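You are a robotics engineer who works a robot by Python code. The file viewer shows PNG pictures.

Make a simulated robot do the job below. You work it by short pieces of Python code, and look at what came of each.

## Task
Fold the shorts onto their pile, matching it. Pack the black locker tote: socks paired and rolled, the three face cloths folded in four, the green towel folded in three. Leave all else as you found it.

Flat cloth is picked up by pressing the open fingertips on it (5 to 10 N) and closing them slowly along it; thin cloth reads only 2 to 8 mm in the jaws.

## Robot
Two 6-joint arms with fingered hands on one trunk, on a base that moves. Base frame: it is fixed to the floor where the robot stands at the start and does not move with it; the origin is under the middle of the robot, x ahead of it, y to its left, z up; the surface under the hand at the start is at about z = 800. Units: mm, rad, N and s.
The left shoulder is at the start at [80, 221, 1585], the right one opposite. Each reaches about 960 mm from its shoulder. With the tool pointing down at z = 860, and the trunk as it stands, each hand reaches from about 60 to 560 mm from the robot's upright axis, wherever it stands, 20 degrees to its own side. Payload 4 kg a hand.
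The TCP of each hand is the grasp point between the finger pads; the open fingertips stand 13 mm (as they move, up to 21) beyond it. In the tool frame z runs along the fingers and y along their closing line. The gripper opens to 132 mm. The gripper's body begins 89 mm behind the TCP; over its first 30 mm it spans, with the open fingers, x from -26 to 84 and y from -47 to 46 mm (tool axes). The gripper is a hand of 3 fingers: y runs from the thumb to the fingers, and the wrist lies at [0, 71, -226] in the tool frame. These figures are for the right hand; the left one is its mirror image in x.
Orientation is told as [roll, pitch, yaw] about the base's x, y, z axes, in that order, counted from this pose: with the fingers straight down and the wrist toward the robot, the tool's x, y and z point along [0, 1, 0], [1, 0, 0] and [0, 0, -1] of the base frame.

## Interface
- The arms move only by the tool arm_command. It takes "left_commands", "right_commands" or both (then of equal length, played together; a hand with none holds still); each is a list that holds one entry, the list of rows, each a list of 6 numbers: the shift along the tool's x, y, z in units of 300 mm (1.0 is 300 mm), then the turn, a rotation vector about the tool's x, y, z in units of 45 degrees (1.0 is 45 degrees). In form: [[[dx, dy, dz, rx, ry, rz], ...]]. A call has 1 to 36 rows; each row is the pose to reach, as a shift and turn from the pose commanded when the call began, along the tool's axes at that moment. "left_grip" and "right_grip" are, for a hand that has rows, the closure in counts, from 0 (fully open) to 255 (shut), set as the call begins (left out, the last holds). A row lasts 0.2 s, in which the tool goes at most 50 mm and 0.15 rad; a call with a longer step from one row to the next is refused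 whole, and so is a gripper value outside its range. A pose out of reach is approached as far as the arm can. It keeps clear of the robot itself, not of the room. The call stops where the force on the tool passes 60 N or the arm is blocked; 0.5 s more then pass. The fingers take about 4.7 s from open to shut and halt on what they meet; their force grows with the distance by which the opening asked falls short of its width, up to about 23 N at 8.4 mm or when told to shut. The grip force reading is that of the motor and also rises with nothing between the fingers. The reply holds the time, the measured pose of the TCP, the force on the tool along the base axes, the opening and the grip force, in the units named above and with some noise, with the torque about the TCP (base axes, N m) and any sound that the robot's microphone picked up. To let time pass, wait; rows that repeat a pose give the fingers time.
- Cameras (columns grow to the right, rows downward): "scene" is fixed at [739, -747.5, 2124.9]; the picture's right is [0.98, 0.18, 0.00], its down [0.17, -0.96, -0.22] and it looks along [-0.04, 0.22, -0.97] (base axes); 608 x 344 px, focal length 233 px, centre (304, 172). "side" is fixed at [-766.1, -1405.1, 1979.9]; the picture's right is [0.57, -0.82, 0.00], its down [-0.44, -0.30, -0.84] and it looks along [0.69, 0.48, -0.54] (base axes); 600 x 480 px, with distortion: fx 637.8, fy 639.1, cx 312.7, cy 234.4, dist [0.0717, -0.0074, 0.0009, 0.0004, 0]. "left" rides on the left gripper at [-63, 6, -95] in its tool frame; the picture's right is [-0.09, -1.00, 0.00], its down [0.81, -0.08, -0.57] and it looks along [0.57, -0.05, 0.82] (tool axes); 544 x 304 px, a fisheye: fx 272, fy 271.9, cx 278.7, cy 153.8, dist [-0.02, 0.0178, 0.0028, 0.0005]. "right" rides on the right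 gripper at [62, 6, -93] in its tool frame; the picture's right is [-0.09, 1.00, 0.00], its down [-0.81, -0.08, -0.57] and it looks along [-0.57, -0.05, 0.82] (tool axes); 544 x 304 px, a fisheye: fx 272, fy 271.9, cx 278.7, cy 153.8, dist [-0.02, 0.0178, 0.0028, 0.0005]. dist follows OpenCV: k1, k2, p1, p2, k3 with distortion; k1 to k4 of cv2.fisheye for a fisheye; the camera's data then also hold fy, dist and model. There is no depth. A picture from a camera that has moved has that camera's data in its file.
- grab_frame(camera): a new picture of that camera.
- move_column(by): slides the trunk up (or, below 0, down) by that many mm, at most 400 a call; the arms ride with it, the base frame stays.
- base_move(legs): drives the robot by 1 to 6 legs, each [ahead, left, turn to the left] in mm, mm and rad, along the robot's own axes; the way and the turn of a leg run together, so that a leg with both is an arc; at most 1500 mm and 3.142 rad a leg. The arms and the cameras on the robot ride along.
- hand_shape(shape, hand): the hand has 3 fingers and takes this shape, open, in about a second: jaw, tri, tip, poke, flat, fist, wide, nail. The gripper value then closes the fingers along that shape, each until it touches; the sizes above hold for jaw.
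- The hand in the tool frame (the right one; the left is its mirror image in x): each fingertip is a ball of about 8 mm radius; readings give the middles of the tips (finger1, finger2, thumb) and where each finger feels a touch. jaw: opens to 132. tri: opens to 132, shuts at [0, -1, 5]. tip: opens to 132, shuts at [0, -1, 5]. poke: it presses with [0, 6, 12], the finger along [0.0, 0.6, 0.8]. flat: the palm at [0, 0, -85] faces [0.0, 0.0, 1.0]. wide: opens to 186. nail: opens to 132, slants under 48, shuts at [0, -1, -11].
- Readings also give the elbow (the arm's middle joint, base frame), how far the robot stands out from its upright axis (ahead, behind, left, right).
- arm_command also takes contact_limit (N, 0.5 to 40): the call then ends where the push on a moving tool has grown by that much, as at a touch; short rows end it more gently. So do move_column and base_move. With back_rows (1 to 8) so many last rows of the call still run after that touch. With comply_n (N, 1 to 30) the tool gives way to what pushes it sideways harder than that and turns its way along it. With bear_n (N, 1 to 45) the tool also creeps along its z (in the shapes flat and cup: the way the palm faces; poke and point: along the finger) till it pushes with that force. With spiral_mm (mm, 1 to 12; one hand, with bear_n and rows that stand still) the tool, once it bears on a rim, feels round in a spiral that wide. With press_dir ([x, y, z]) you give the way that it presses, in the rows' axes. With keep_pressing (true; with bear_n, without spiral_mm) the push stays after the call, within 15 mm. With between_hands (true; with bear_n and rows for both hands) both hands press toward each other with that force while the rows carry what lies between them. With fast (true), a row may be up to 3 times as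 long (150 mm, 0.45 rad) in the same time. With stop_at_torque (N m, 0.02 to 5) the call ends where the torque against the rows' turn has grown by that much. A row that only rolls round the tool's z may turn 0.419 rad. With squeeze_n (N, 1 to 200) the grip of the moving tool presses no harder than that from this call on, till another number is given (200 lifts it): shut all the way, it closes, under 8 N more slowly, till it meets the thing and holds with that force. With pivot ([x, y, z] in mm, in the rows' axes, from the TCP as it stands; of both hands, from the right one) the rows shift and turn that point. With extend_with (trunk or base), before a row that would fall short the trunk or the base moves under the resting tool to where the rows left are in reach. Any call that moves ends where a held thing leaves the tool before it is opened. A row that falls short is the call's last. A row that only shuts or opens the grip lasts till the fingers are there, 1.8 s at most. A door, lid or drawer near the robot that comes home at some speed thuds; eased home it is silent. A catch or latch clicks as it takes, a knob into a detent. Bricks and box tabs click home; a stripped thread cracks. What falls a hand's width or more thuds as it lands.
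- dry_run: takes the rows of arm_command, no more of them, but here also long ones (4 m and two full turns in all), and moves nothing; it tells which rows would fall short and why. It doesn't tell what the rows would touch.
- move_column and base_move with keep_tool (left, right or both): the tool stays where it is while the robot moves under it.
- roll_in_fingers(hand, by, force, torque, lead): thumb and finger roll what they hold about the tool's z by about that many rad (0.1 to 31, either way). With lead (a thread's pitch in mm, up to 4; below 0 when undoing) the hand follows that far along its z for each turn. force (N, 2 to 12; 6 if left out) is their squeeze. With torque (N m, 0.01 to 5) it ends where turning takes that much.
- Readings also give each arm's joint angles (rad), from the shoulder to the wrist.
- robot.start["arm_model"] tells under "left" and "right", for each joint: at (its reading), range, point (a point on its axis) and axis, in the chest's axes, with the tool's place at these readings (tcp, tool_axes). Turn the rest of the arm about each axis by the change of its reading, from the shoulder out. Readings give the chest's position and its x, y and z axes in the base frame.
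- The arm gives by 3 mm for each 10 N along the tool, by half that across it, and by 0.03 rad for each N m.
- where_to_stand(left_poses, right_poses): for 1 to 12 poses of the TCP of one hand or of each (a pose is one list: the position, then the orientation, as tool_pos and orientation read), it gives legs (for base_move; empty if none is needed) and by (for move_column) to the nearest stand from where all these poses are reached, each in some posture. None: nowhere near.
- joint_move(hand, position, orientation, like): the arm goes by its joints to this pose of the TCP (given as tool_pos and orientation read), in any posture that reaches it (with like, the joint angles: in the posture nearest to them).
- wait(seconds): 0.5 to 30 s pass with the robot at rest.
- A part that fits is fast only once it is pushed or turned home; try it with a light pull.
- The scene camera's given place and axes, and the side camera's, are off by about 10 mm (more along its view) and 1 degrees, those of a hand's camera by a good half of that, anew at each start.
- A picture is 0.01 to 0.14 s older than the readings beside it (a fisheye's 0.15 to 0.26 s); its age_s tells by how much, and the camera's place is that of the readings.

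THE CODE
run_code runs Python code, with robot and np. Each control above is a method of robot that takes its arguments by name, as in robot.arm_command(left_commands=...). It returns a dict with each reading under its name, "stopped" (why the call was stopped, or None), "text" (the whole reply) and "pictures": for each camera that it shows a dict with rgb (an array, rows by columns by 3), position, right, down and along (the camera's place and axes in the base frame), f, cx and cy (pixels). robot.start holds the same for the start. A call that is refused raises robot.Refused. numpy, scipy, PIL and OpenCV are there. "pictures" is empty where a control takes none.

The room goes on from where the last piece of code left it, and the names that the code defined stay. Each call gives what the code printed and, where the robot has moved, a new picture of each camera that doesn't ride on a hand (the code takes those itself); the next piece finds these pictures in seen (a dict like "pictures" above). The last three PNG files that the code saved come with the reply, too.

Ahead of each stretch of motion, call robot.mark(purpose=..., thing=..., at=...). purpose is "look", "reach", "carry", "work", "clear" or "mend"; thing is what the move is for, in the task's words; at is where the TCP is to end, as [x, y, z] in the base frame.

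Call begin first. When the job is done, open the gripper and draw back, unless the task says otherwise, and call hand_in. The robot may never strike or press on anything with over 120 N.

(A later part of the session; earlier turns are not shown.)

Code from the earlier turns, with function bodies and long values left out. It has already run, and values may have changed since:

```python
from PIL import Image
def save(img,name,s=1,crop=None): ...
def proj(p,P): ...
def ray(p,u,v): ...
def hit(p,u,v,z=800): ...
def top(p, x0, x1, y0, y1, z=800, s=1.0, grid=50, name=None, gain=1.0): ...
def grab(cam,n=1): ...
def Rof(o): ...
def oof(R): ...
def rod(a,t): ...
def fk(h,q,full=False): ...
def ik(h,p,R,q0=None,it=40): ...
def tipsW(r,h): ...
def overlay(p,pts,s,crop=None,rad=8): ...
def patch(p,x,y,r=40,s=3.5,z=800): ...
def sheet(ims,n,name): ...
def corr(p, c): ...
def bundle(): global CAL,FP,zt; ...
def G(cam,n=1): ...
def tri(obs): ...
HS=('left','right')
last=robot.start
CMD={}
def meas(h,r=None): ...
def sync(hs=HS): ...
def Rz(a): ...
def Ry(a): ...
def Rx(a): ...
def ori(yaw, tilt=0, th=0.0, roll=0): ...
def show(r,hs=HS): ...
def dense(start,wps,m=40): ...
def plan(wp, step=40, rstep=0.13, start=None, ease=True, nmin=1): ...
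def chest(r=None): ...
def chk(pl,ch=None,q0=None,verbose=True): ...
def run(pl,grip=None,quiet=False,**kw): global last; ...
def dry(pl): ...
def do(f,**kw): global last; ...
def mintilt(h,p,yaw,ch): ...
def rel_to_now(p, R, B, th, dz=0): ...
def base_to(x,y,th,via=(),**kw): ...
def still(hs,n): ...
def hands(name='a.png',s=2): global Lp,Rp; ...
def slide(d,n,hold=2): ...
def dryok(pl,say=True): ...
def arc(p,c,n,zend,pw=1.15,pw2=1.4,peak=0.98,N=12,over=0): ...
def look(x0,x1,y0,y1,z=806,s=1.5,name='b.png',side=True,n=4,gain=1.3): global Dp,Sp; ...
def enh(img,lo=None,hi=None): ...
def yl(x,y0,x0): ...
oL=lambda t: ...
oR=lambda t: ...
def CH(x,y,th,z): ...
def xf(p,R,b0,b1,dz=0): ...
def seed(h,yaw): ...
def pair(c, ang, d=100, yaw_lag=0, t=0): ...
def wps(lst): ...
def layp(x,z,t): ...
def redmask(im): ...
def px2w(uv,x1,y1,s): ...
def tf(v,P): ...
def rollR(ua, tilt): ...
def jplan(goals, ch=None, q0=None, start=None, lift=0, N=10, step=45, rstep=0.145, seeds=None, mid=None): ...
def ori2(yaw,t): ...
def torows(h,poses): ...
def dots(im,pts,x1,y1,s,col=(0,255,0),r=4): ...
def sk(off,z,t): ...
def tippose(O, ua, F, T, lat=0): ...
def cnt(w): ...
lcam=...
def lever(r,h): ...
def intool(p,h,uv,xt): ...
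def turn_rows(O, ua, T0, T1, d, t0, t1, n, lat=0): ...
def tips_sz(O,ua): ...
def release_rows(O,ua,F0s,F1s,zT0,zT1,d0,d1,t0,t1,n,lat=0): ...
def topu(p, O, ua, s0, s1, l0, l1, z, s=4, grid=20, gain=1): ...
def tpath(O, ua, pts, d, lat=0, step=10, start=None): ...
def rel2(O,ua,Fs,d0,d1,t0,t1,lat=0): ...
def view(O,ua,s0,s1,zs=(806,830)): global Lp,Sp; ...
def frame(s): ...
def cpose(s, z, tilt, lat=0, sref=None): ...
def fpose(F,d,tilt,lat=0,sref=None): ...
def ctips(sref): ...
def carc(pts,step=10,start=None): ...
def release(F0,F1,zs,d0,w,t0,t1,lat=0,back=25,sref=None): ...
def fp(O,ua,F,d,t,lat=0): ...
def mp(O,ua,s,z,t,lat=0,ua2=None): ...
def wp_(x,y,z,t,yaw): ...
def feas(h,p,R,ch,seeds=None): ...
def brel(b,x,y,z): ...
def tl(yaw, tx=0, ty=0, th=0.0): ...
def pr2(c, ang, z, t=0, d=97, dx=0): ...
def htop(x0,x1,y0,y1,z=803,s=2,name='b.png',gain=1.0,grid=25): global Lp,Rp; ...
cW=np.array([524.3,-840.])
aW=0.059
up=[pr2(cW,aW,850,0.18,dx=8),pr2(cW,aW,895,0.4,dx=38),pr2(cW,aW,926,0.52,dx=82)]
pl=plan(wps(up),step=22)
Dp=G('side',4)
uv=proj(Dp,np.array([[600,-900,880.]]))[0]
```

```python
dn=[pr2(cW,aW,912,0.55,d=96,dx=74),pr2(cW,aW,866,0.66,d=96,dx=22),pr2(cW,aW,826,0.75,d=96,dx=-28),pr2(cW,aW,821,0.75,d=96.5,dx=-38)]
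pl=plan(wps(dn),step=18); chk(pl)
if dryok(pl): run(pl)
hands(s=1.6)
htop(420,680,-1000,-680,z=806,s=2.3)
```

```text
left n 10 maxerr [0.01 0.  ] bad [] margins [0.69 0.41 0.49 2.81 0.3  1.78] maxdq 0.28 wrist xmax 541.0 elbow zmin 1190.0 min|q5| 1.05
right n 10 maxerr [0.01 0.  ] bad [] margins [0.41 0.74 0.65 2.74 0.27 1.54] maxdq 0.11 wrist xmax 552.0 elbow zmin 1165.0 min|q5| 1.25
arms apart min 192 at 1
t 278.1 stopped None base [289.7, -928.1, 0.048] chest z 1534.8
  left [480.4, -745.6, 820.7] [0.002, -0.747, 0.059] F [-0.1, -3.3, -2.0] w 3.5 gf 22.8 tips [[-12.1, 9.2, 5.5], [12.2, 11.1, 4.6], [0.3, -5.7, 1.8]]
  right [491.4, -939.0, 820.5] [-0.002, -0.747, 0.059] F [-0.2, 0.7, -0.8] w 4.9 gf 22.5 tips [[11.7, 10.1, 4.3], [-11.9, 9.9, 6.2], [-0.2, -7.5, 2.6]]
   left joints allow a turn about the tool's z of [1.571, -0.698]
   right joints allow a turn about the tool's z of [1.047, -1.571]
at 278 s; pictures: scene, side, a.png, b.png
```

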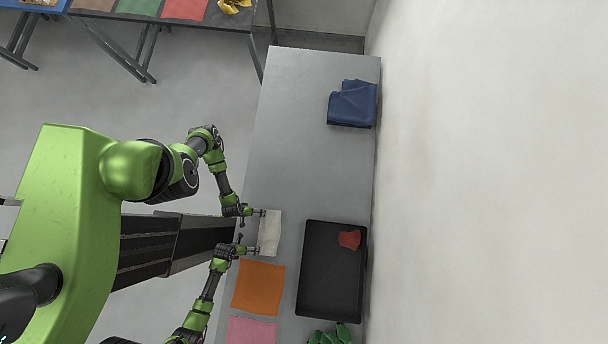

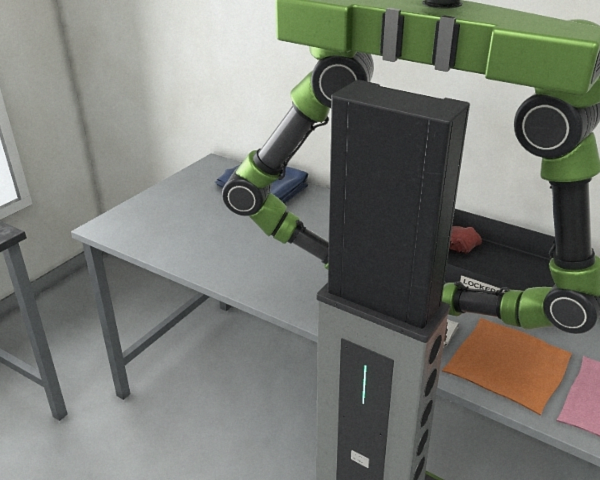

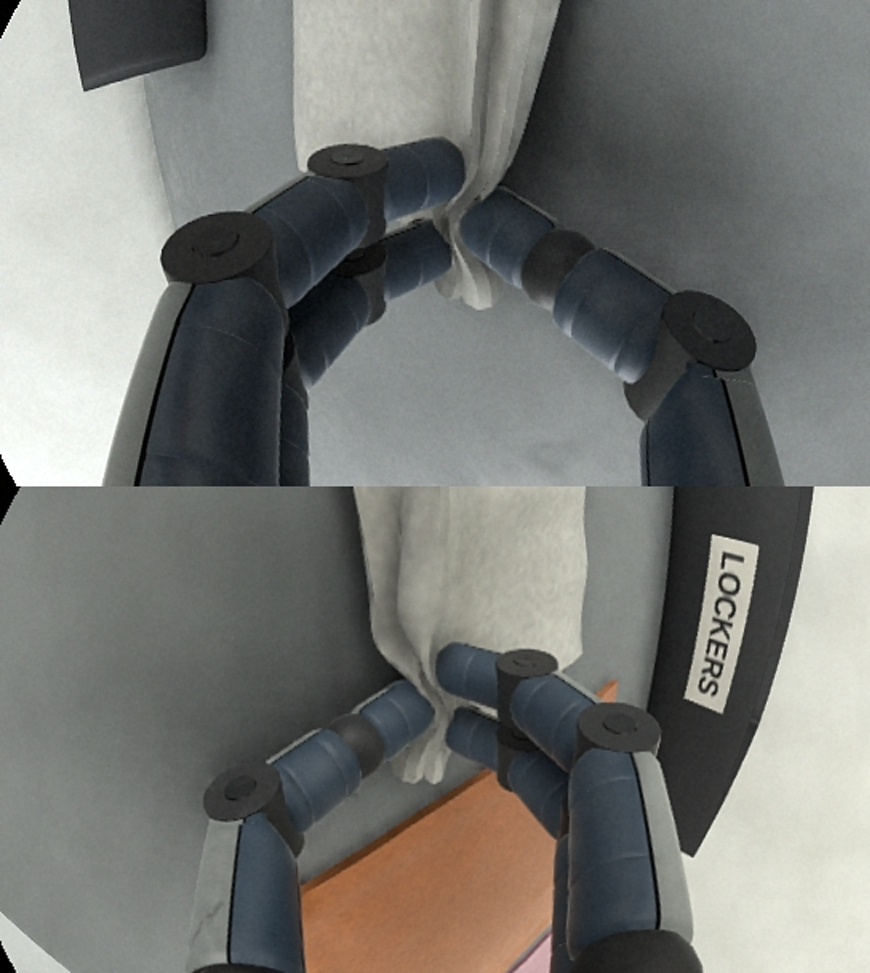

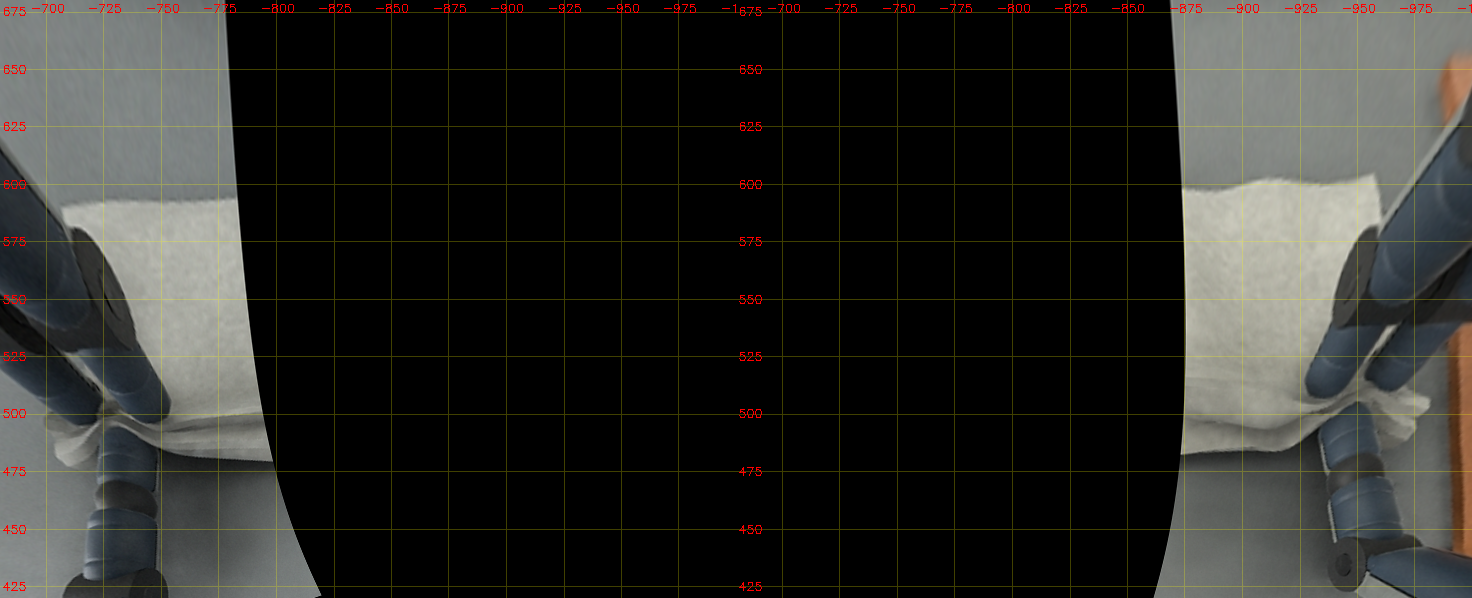

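```python
def rel2(c,ang,dx,z,t,w,d=96.5):
    rows=[pr2(c,ang,z+0.6*i,t-0.004*i,d=d,dx=dx-0.1*i) for i in range(1,8)]
    pl=wps(rows)
    p2=plan(wps([pr2(c,ang,z+20,t-0.15,d=d,dx=dx-14),pr2(c,ang,z+62,0.42,d=d+2,dx=dx+5)]),step=16,start=rows[-1],ease=False)
    pl={h:pl[h]+p2[h] for h in HS}; chk(pl)
    if dryok(pl): run(pl,grip={h:cnt(w) for h in HS})
robot.mark(purpose='clear',thing='white face cloth',at=[float(v) for v in pr2(cW,aW,883,dx=-33)['left'][0]])
rel2(cW,aW,-38,821,0.75,32)
htop(420,680,-1000,-680,z=808,s=2.3)
look(420,680,-1000,-680,z=808,s=2.3,name='c.png',side=False,n=8,gain=1)
hands(s=1.6)
```

```text
left n 12 maxerr [0.02 0.  ] bad [] margins [0.71 0.38 0.49 2.74 0.39 1.8 ] maxdq 0.23 wrist xmax 458.0 elbow zmin 1225.0 min|q5| 1.05
right n 12 maxerr [0.01 0.  ] bad [] margins [0.42 0.72 0.64 2.62 0.36 1.55] maxdq 0.09 wrist xmax 470.0 elbow zmin 1176.0 min|q5| 1.25
arms apart min 193 at 7
t 281.2 stopped None base [289.7, -928.1, 0.048] chest z 1534.8
  left [484.8, -743.2, 882.7] [0.003, -0.421, 0.054] F [-0.9, -0.7, -2.4] w 33.8 gf 0.0 tips [[-11.5, 24.8, 4.7], [11.7, 25.8, 5.1], [-0.4, -26.5, 3.9]]
  right [496.2, -941.2, 882.4] [0.005, -0.421, 0.058] F [-0.1, -0.7, -1.1] w 33.7 gf 0.1 tips [[11.8, 24.8, 6.0], [-12.5, 24.6, 4.9], [-0.2, -25.7, 4.0]]
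   left joints allow a turn about the tool's z of [2.618, -1.047]
   right joints allow a turn about the tool's z of [1.396, -0.873]
at 281 s; pictures: scene, side, b.png, c.png, a.png
```

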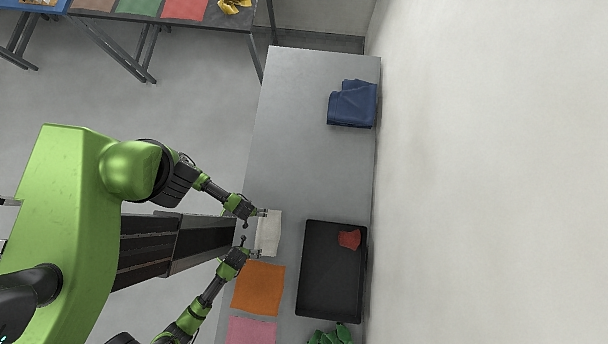

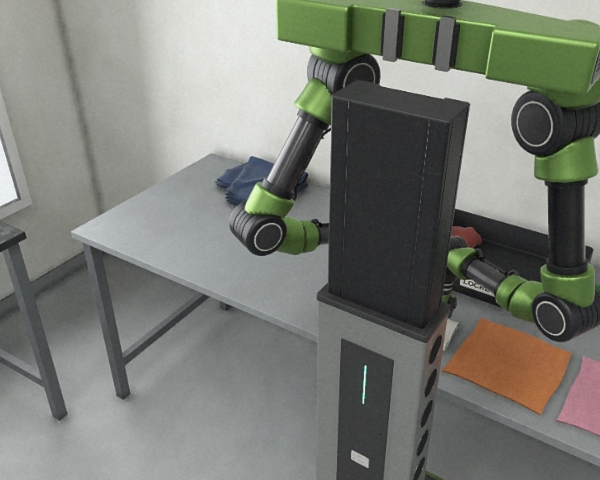

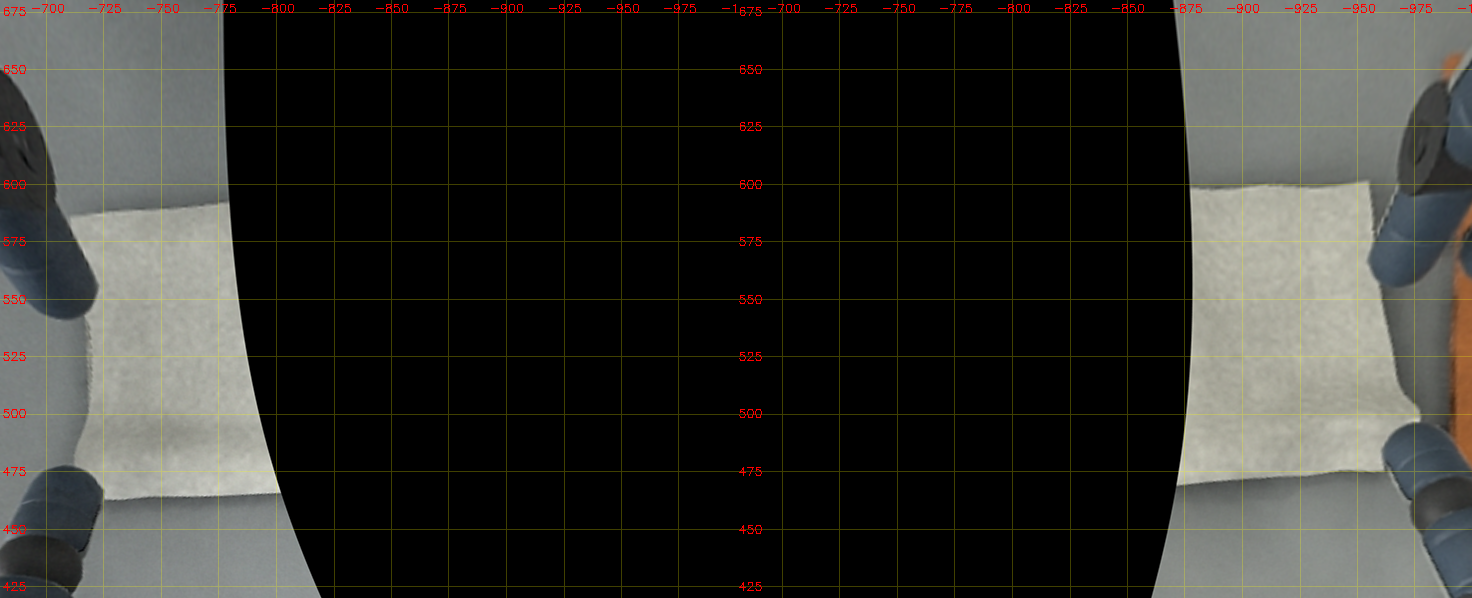

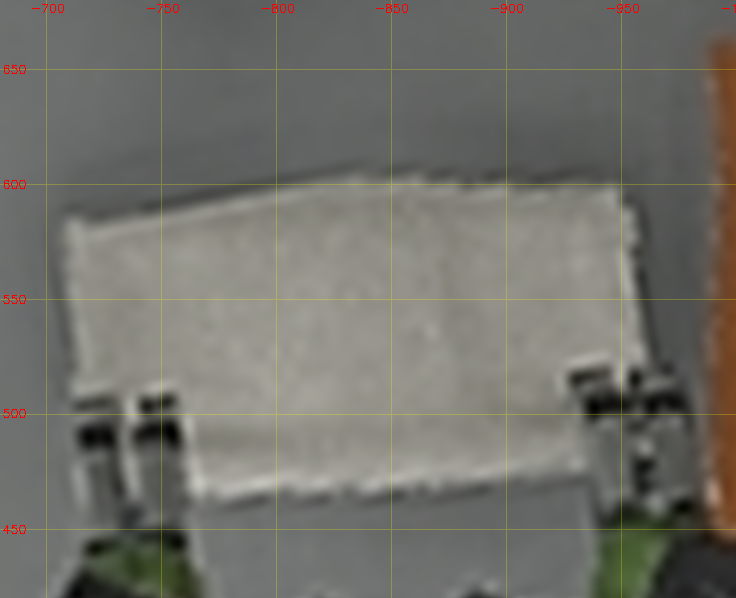

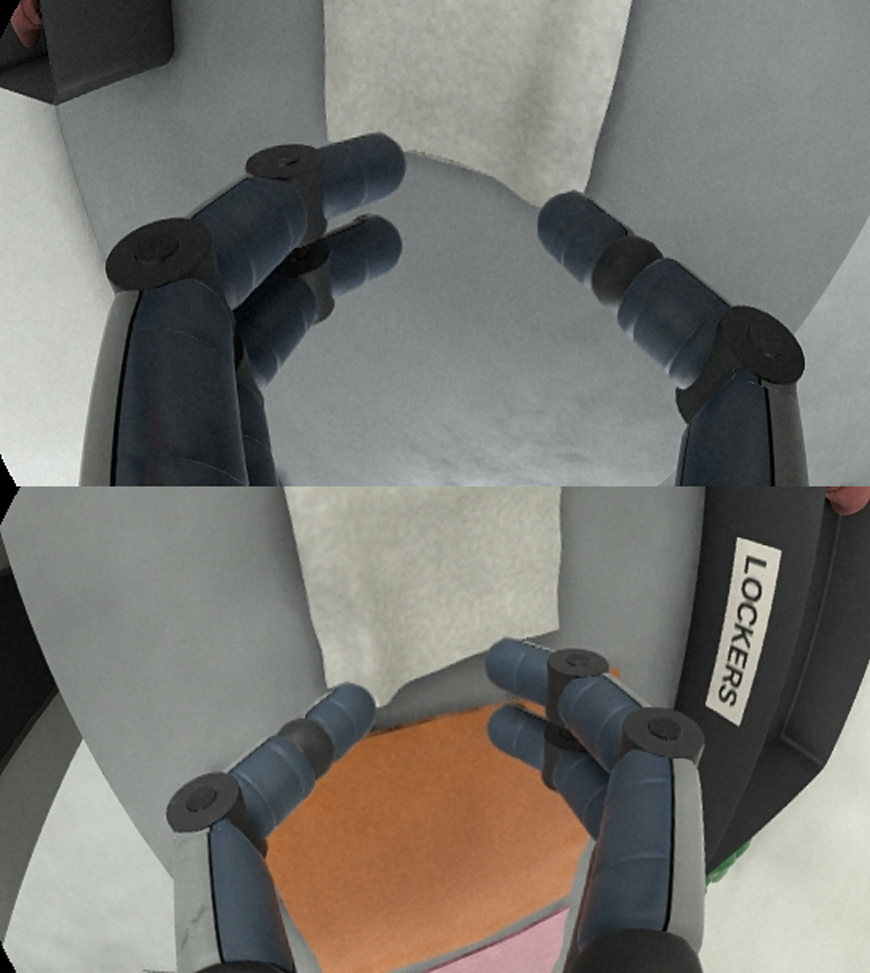

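```python
c2=np.array([534,-837.]); a2=0.058
Y=lambda r=0,t=0,a=a2: ori(np.pi/2,t,a,r)
pl=plan({'left':[(np.array([515,-775,880.]),ori(0.7,0.25,a2)),(np.r_[c2,848],Y(0,0.03)),(np.r_[c2,823],Y())],
         'right':[(np.array([515,-1050,888.]),ori(0,0.38,a2)),(np.array([535,-1120,890.]),ori(0,0.34,a2)),(np.array([536,-1125,890.]),ori(0,0.34,a2))]},step=30,rstep=0.14)
chk(pl)
robot.mark(purpose='reach',thing='white face cloth',at=[534,-837,817])
if dryok(pl):
    run(pl,quiet=True); F0=np.array(last['left_wrist_force']); M0=np.array(last['left_ft_torque']); print(F0,M0)
    run(still(['left'],4),bear_n=8)
    dF=np.array(last['left_wrist_force'])-F0; dM=(np.array(last['left_ft_torque'])-M0)*1000; print('lever',np.array([-dM[1],dM[0]])/dF[2],dF)
Lp=G('left',2); top(Lp,420,680,-1000,-680,z=808,s=2.3,grid=25,name='b.png');
```

```text
left n 14 maxerr [0. 0.] bad [] margins [1.46 0.46 0.5  2.13 0.35 1.29] maxdq 0.15 wrist xmax 530.0 elbow zmin 1181.0 min|q5| 1.09
right n 14 maxerr [0.02 0.  ] bad [] margins [0.81 0.53 0.51 2.62 0.2  1.96] maxdq 0.1 wrist xmax 527.0 elbow zmin 1180.0 min|q5| 1.65
arms apart min 207 at 0
[-0.7  0.3  0.7] [-0.03 -0.13  0.  ]
t 285.7 stopped None base [289.7, -928.1, 0.048] chest z 1534.9
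  left [533.4, -837.1, 819.2] [-0.002, -0.003, 1.628] F [-1.3, 0.8, 6.7] w 33.2 gf 0.1 tips [[-12.6, 23.8, 5.5], [11.7, 25.8, 5.1], [0.2, -25.6, 3.7]]
   left_mean force [-0.84, 0.43, 4.07]
   right_mean force [0.48, -0.36, -0.38]
   left joints allow a turn about the tool's z of [1.92, -0.698]
lever [-3.33333333 13.33333333] [-0.6  0.5  6. ]
at 286 s; pictures: scene, side, b.png
```

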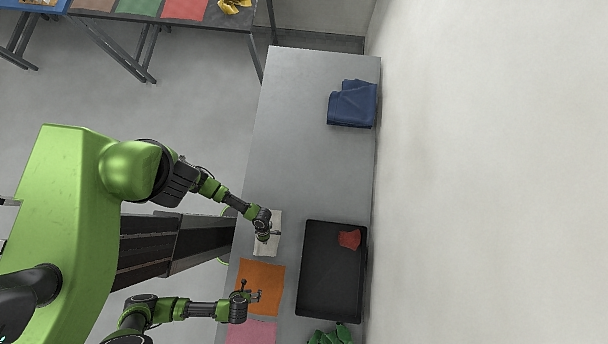

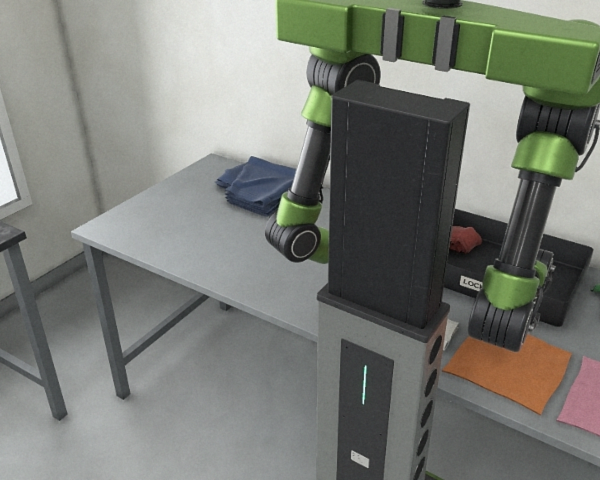

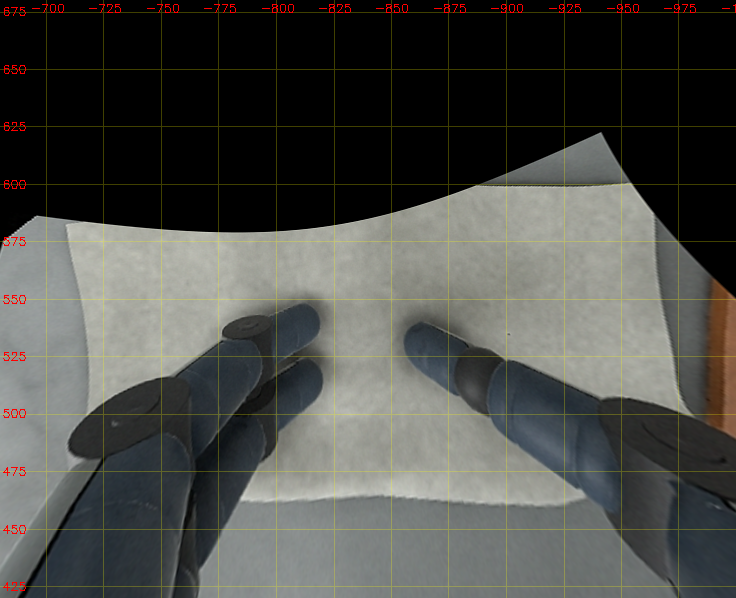

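```python
robot.mark(purpose='work',thing='white face cloth',at=[812,-850,828])
run(still(['left'],5),grip={'left':255},bear_n=9)
lcam('a.png',2)
```

```text
t 288.4 stopped None base [289.7, -928.1, 0.048] chest z 1534.9
  left [533.6, -837.2, 818.4] [-0.005, -0.004, 1.628] F [-0.9, -0.3, 8.2] w 7.0 gf 23.5 tips [[-11.3, 11.2, 4.6], [11.9, 8.5, 3.4], [0.2, -9.4, 2.5]]
   left_mean force [-0.57, 0.12, 7.24]
   right_mean force [0.37, -0.55, -0.6]
   left joints allow a turn about the tool's z of [1.92, -0.698]
at 288 s; pictures: scene, side, a.png
```

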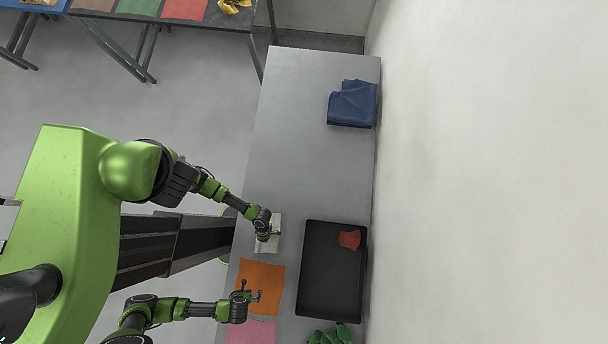

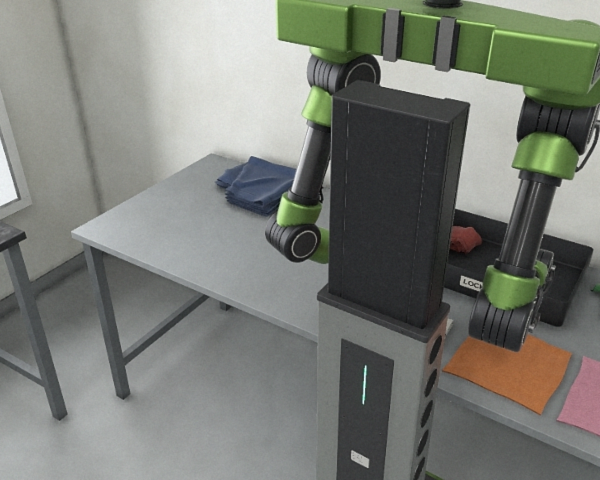

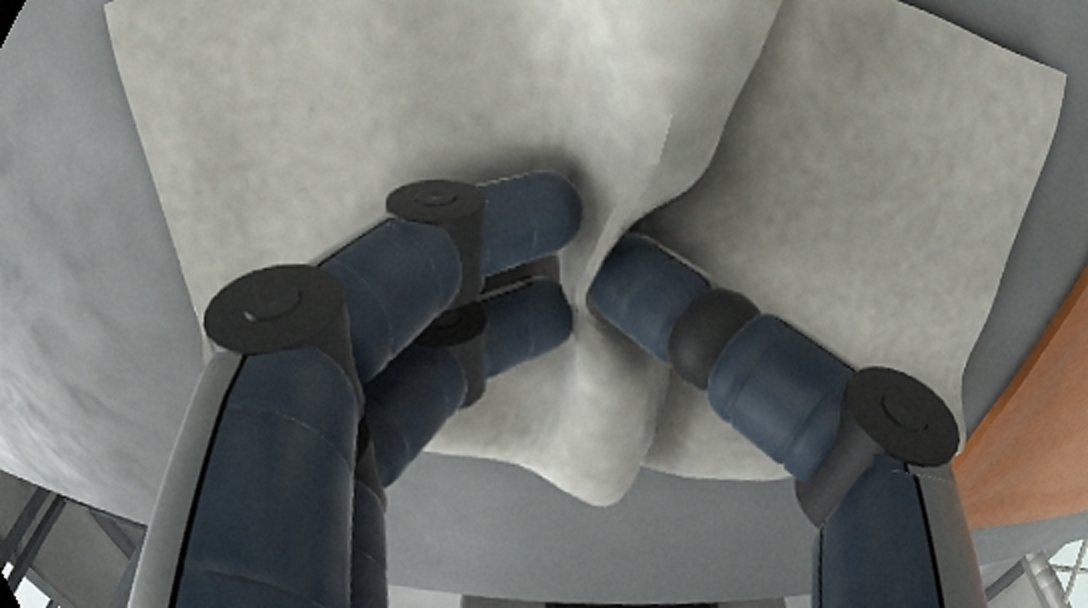

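```python
pl=plan({'left':[(np.array([535,-835,870.]),Y(0.06)),(np.array([550,-825,935.]),Y(0.2)),(np.array([620,-800,1005.]),Y(0.36,0.08))]},step=24); chk(pl)
if dryok(pl): run(pl)
lcam('a.png',2)
Sp=G('scene',6); uv=proj(Sp,CMD['left'][0][None])[0]
save(Sp['rgb'],'c.png',8,crop=(int(uv[0])-40,int(uv[1])-40,int(uv[0])+40,int(uv[1])+40))
```

```text
left n 11 maxerr [0. 0.] bad [] margins [1.35 0.67 0.39 2.16 0.32 0.9 ] maxdq 0.09 wrist xmax 603.0 elbow zmin 1164.0 min|q5| 1.1
t 291.1 stopped None base [289.7, -928.1, 0.048] chest z 1534.8
  left [619.8, -800.2, 1004.1] [-0.075, -0.36, 1.63] F [-0.7, -0.3, -1.4] w 5.8 gf 22.6 tips [[-12.0, 10.6, 5.6], [11.5, 9.6, 4.9], [0.7, -6.2, 2.0]]
   left joints allow a turn about the tool's z of [0.349, -0.873]
at 292 s; pictures: scene, side, a.png, c.png
```

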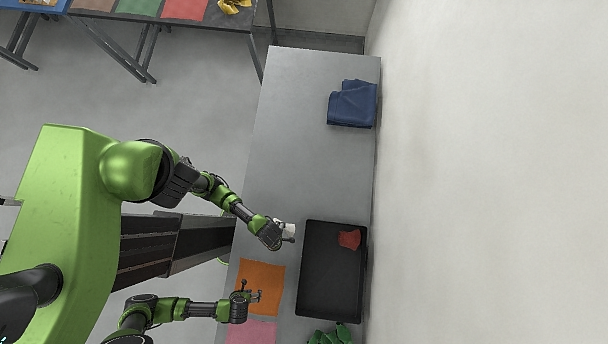

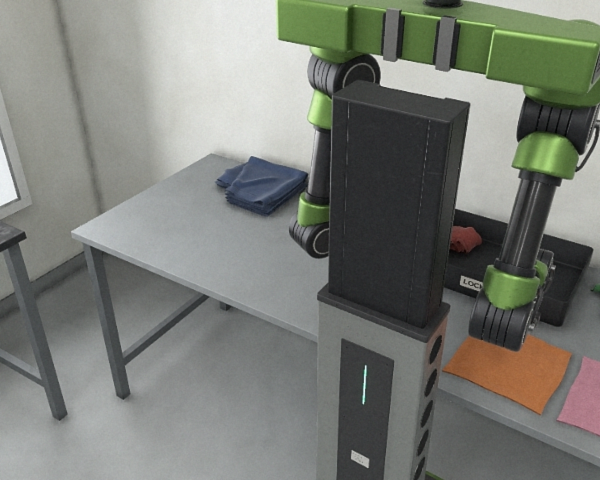

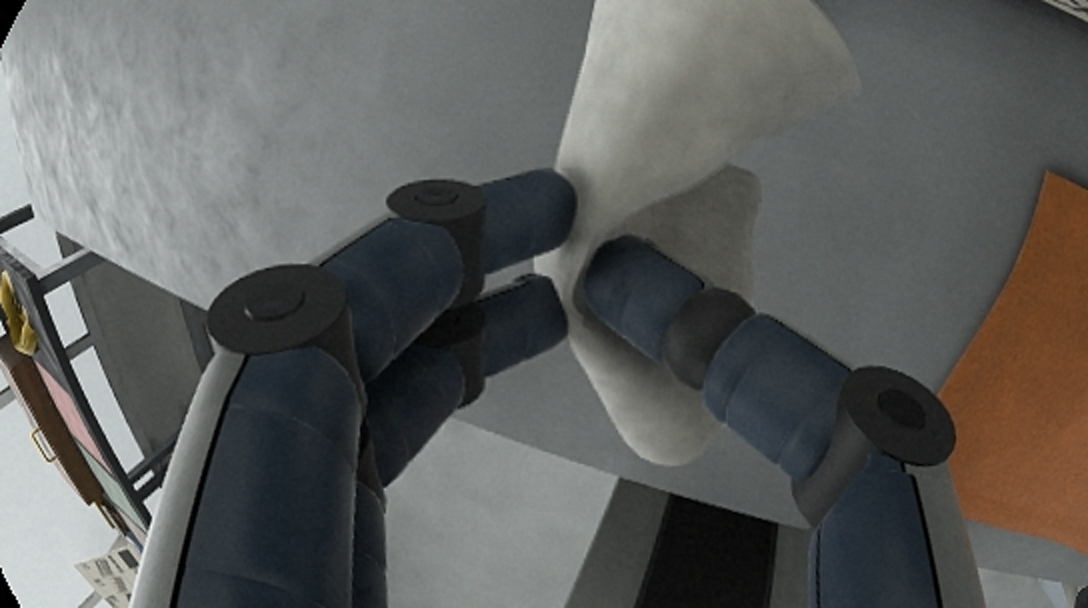

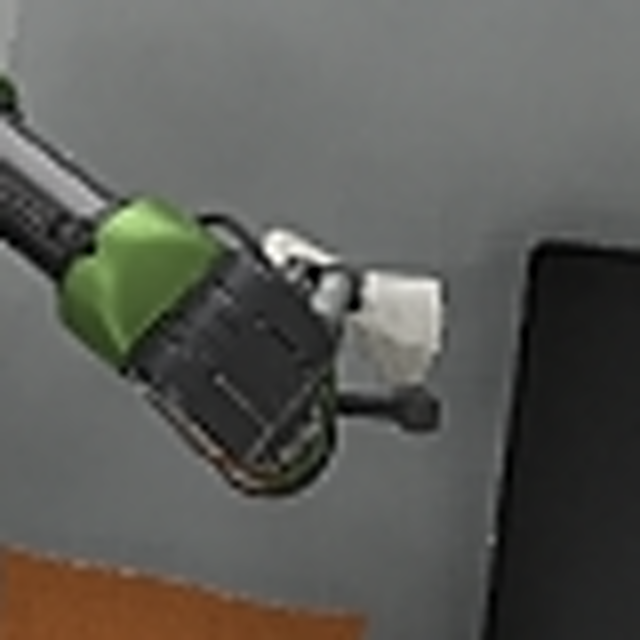

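```python
aT=0.047
def tote_path(x,y0,zf,L=110,r1=0.72):
    # x: middle of the ridge; y0: where the hanging edges land; zf: floor
    u=np.array([np.sin(aT),-np.cos(aT),0]); P=lambda s,z:np.array([x,y0,z])+u*s
    return [(P(10,zf+L+22),Y(0.45,0,aT)),(P(18,zf+L+6),Y(0.5,0,aT)),(P(10+L*0.55,zf+L*0.55+8),Y(0.62,0,aT)),(P(10+L-4,zf+26),Y(r1,0,aT)),(P(10+L+5,zf+20),Y(r1,0,aT))]
w=[(np.array([690,-782,1024.]),Y(0.4,0.06)),(np.array([790,-772,1020.]),Y(0.42,0.03))]+tote_path(820,-755,805)
pl=plan({'left':w},step=22); chk(pl)
robot.mark(purpose='carry',thing='white face cloth',at=[float(v) for v in w[-1][0]])
if dryok(pl): run(pl)
lcam('a.png',2)
look(720,1070,-1000,-700,z=812,s=2.3,name='c.png',side=False,n=8,gain=1)
```

```text
left n 21 maxerr [23.13  0.  ] bad [19, 20] margins [1.3  0.9  0.4  2.59 0.18 0.86] maxdq 0.22 wrist xmax 829.0 elbow zmin 1158.0 min|q5| 1.1
left hand would fall short: row 20, 21 (row 20: the arm is stretched; short by 7.0 mm and 0.017 rad; the last pose is in reach with the trunk moved by -150.0 mm; with extend_with the robot looks for a place from which the rows are in reach)
at 293 s; pictures: scene, side, a.png, c.png
```

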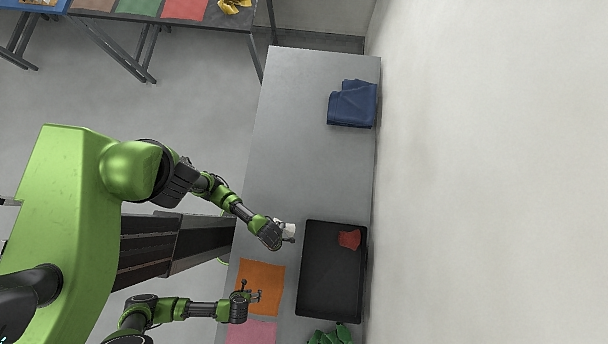

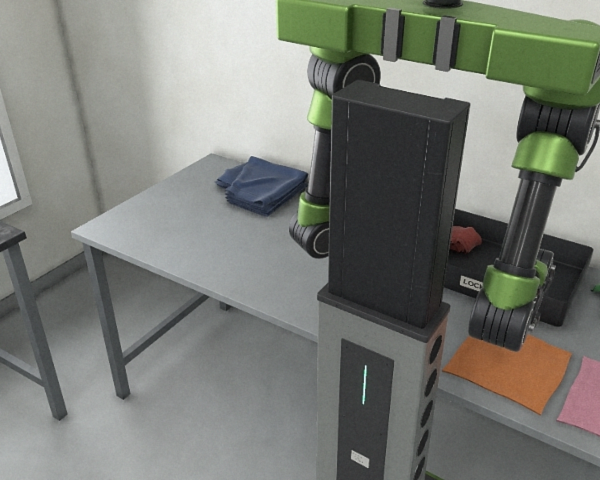

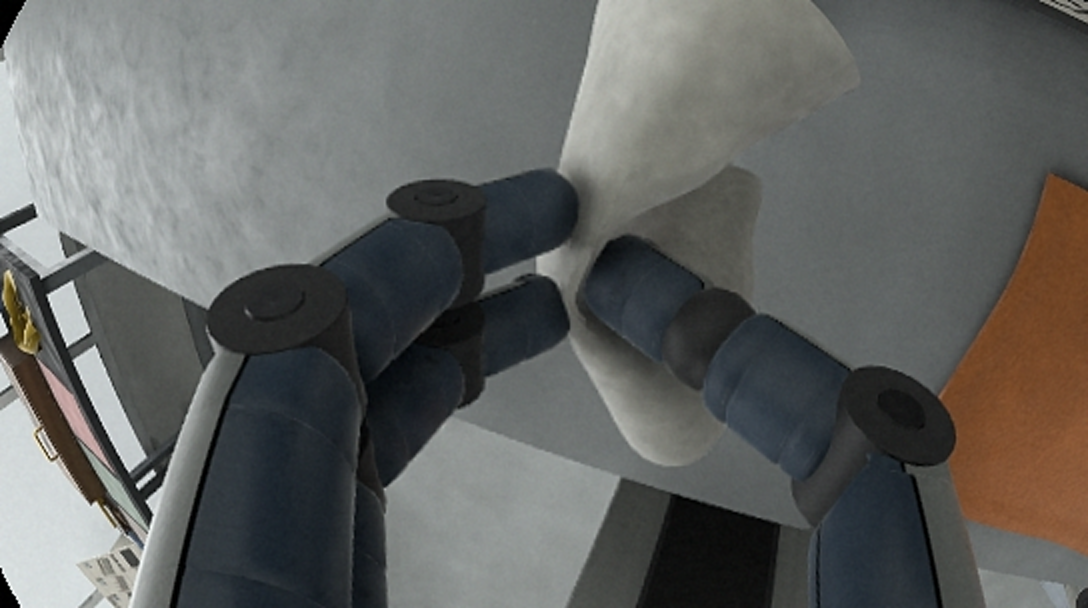

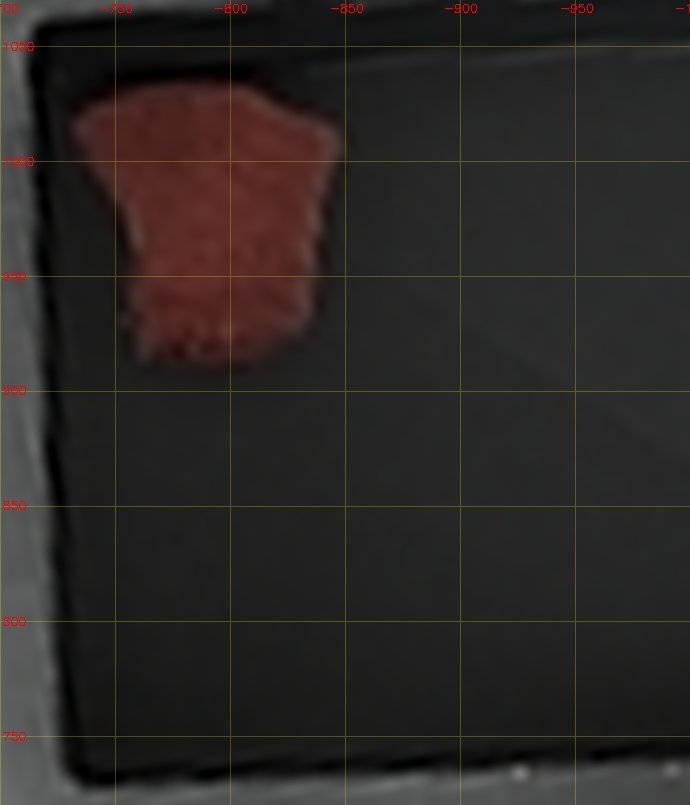

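```python
cO=np.array([538,-1117.]); aO=0.0
for bx,by in [(288,-1118),(295,-1130)]:
    ch=CH(bx,by,0.047,1535); print(bx,by)
    for y0,x in [(-755,820),(-895,826)]:
        print('  ',[feas('left',p,R,ch)[0] for p,R in [(np.array([x-30,y0-15,1020.]),Y(0.42,0.03))]+tote_path(x,y0,805)])
    for nm,g in [('pinch',pr2(cO,aO,814)),('top',pr2(cO,aO,925,0.5,dx=110)),('end',pr2(cO,aO,822,0.7,dx=0))]:
        print('  ',nm,[feas(h,*g[h],ch)[0] for h in HS])
```

```text
288 -1118
   [(0.0, -0.08, 4), (0.0, -0.33, 4), (0.0, -0.39, 4), (0.0, -0.59, 4), (0.0, -0.78, 2), (0.0, -0.73, 2)]
   [(0.0, -0.17, 4), (0.0, -0.4, 4), (0.0, -0.46, 4), (0.0, -0.66, 4), (0.0, -0.22, 2), (7.4, -0.25, 2)]
   pinch [(0.0, -0.05, 4), (0.0, -0.07, 4)]
   top [(0.0, -0.17, 4), (0.0, -0.18, 4)]
   end [(0.0, -0.64, 1), (0.0, -0.6, 1)]
295 -1130
   [(0.0, -0.07, 4), (0.0, -0.32, 4), (0.0, -0.38, 4), (0.0, -0.58, 4), (0.0, -0.77, 4), (0.0, -0.79, 2)]
   [(0.0, -0.16, 4), (0.0, -0.39, 4), (0.0, -0.44, 4), (0.0, -0.64, 4), (0.0, -0.48, 2), (0.0, -0.3, 2)]
   pinch [(0.0, -0.05, 4), (0.0, -0.08, 4)]
   top [(0.0, -0.17, 4), (0.0, -0.19, 4)]
   end [(0.0, -0.61, 1), (0.0, -0.62, 1)]
at 293 s; pictures: none, as the robot has not moved
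```

```python
base_to(294,-1128,0.047)
w=[(np.array([690,-880,1024.]),Y(0.42,0.08)),(np.array([775,-790,1022.]),Y(0.44,0.05))]+tote_path(820,-755,805)
pl=plan({'left':w},step=24); chk(pl)
if dryok(pl): run(pl)
lcam('a.png',2)
look(720,1070,-1000,-700,z=812,s=2.3,name='c.png',side=False,n=8,gain=1)
```

```text
t 294.9 stopped None base [298.3, -1129.8, 0.048] chest z 1534.8
  left [624.6, -1002.8, 1004.4] [-0.075, -0.363, 1.632] F [-0.3, -0.4, -1.8] w 5.8 gf 22.9 tips [[-12.0, 10.6, 5.6], [11.5, 9.6, 4.9], [0.7, -6.2, 2.0]]
  right [540.8, -1329.0, 888.6] [0.007, -0.337, 0.061] F [0.6, -1.0, -1.1] w 33.6 gf 0.0 tips [[11.8, 24.8, 6.0], [-12.5, 24.6, 4.9], [-0.2, -25.7, 4.0]]
left n 24 maxerr [0.02 0.  ] bad [] margins [1.44 0.89 0.38 2.57 0.08 0.96] maxdq 0.13 wrist xmax 830.0 elbow zmin 1159.0 min|q5| 1.21
t 300.3 stopped None base [298.3, -1129.7, 0.048] chest z 1534.8
  left [826.2, -878.5, 824.9] [-0.002, -0.721, 1.621] F [0.1, -0.4, 0.2] w 6.0 gf 23.1 tips [[-12.0, 10.6, 5.6], [11.7, 10.3, 4.3], [-0.6, -6.0, 1.6]]
   left joints allow a turn about the tool's z of [0.524, -0.873]
at 300 s; pictures: scene, side, a.png, c.png
```

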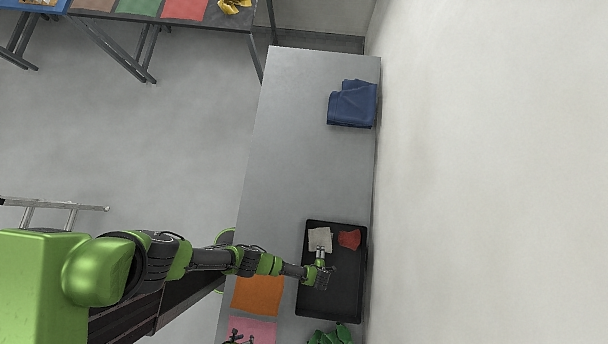

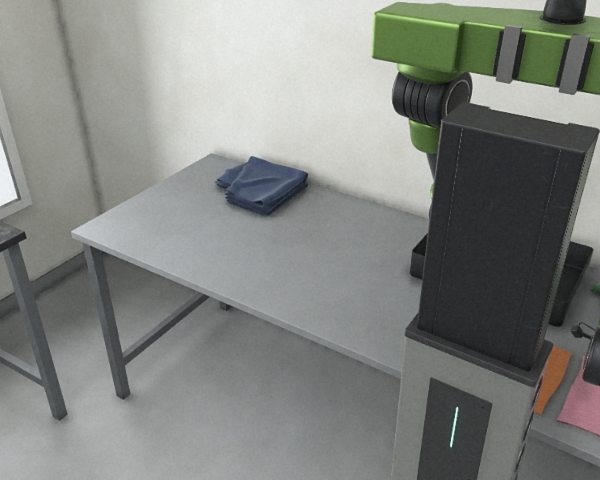

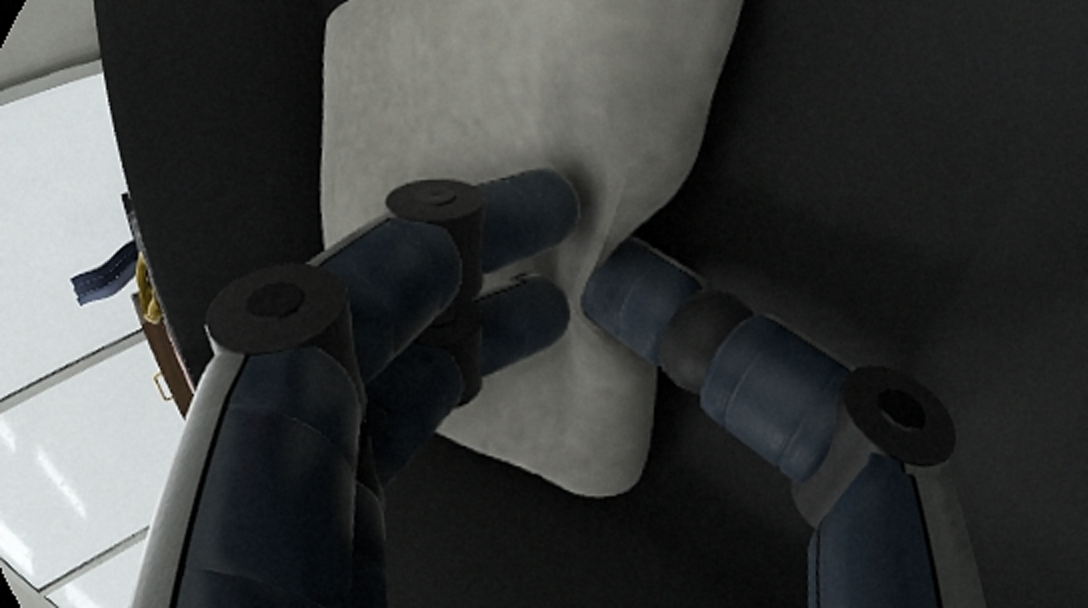

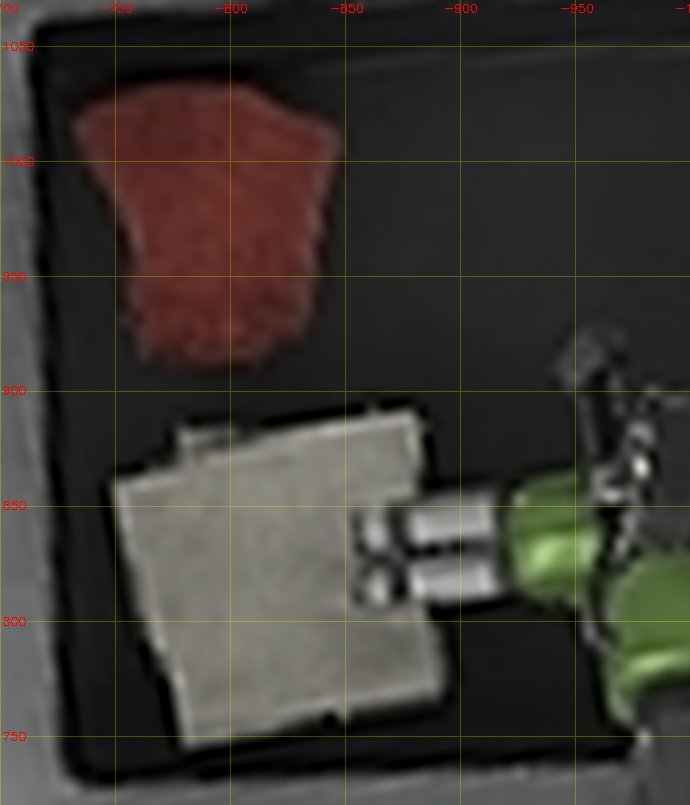

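```python
import copy
def cam_at(p,h,tcp,R):
    # the same calibrated hand camera at another hand pose
    p0,R0=meas(h); q=dict(p); T=R@R0.T
    for k in ('right','down','along'): q[k]=T@np.array(p[k])
    q['position']=np.array(tcp)+T@(np.array(p['position'])-p0); return q
Lp=G('left',2)
Q=cam_at(Lp,'left',[619.8,-800.2,1004.1],Rof([-0.075,-0.36,1.63]))
print(Q['position'])
for nm,(u,v) in dict(lowfar=(757,177),lowmid=(752,290),loop=(860,88),neck=(730,165),upnear=(535,262),nearridge=(670,463),nr2=(725,425),fside=(596,2)).items():
    print(nm,[hit(Q,u/2,v/2,z).round()[:2] for z in (990,960,930,890)])
a=top(Lp,730,920,-920,-730,z=812,s=3.5,grid=25,gain=1.2); Image.fromarray(a).save('b.png')
```

```text
[ 668.25182707 -818.22819554 1093.18075521]
lowfar [array([ 644., -825.]), array([ 637., -826.]), array([ 629., -828.]), array([ 620., -831.])]
lowmid [array([ 621., -831.]), array([ 607., -834.]), array([ 593., -838.]), array([ 574., -843.])]
loop [array([ 666., -839.]), array([ 666., -845.]), array([ 665., -851.]), array([ 664., -858.])]
neck [array([ 644., -819.]), array([ 637., -819.]), array([ 630., -819.]), array([ 621., -820.])]
upnear [array([ 611., -783.]), array([ 595., -773.]), array([ 578., -763.]), array([ 556., -750.])]
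nearridge [array([ 566., -828.]), array([ 537., -831.]), array([ 507., -833.]), array([ 468., -837.])]
nr2 [array([ 585., -837.]), array([ 560., -842.]), array([ 536., -847.]), array([ 503., -855.])]
fside [array([ 669., -787.]), array([ 670., -779.]), array([ 670., -770.]), array([ 671., -758.])]
at 300 s; pictures: b.png
```

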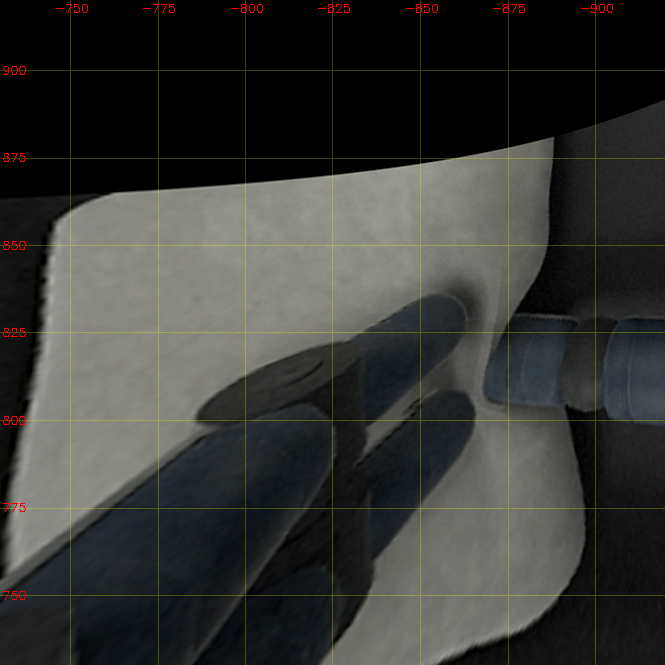

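```python
def TP(s,z,r,x0=820,t=0):
    # s: distance inward from the left rim along the tote
    u=np.array([np.sin(aT),-np.cos(aT),0]); return np.array([x0,-724,z],float)+u*s,Y(r,t,aT)
w=[TP(120,880,0.62),TP(70,960,0.5),TP(35,1020,0.5,t=0.06),TP(-55,1018,0.5,t=0.06),TP(-75,985,0.5,t=0.03),TP(-72,945,0.5)]
pl=plan({'left':w},step=30); chk(pl)
w2=[TP(15,945,0.55),TP(50,915,0.6),TP(78,878,0.66),TP(100,848,0.7),TP(130,831,0.72),TP(170,827,0.72),TP(282,825,0.72)]
pl2=plan({'left':w2},step=18,start={'left':w[-1]}); chk({'left':pl['left']+pl2['left']})
robot.mark(purpose='mend',thing='white face cloth',at=[float(v) for v in w2[-1][0]])
if dryok({'left':pl['left']+pl2['left']}): run(pl)
lcam('a.png',2)
Sp=G('scene',8); uv=proj(Sp,CMD['left'][0][None])[0]
save(Sp['rgb'],'c.png',10,crop=(int(uv[0])-30,int(uv[1])-30,int(uv[0])+30,int(uv[1])+30))
Dp=G('side',6); uv=proj(Dp,CMD['left'][0][None])[0]
save(Dp['rgb'],'b.png',8,crop=(int(uv[0])-50,int(uv[1])-40,int(uv[0])+50,int(uv[1])+60))
```

```text
left n 15 maxerr [0.02 0.  ] bad [] margins [1.48 1.39 0.9  2.65 0.12 1.27] maxdq 0.15 wrist xmax 830.0 elbow zmin 1180.0 min|q5| 1.27
left n 39 maxerr [0.02 0.  ] bad [] margins [1.43 1.39 0.44 2.65 0.12 0.98] maxdq 0.15 wrist xmax 838.0 elbow zmin 1180.0 min|q5| 1.07
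t 304.6 stopped None base [298.3, -1129.7, 0.048] chest z 1534.8
  left [817.2, -650.4, 944.5] [-0.002, -0.497, 1.616] F [-0.4, -0.5, -1.2] w 5.9 gf 22.8 tips [[-12.0, 10.6, 5.6], [11.8, 10.3, 5.6], [0.7, -7.1, 0.9]]
   left joints allow a turn about the tool's z of [0.873, -1.745]
at 305 s; pictures: scene, side, a.png, c.png, b.png
```

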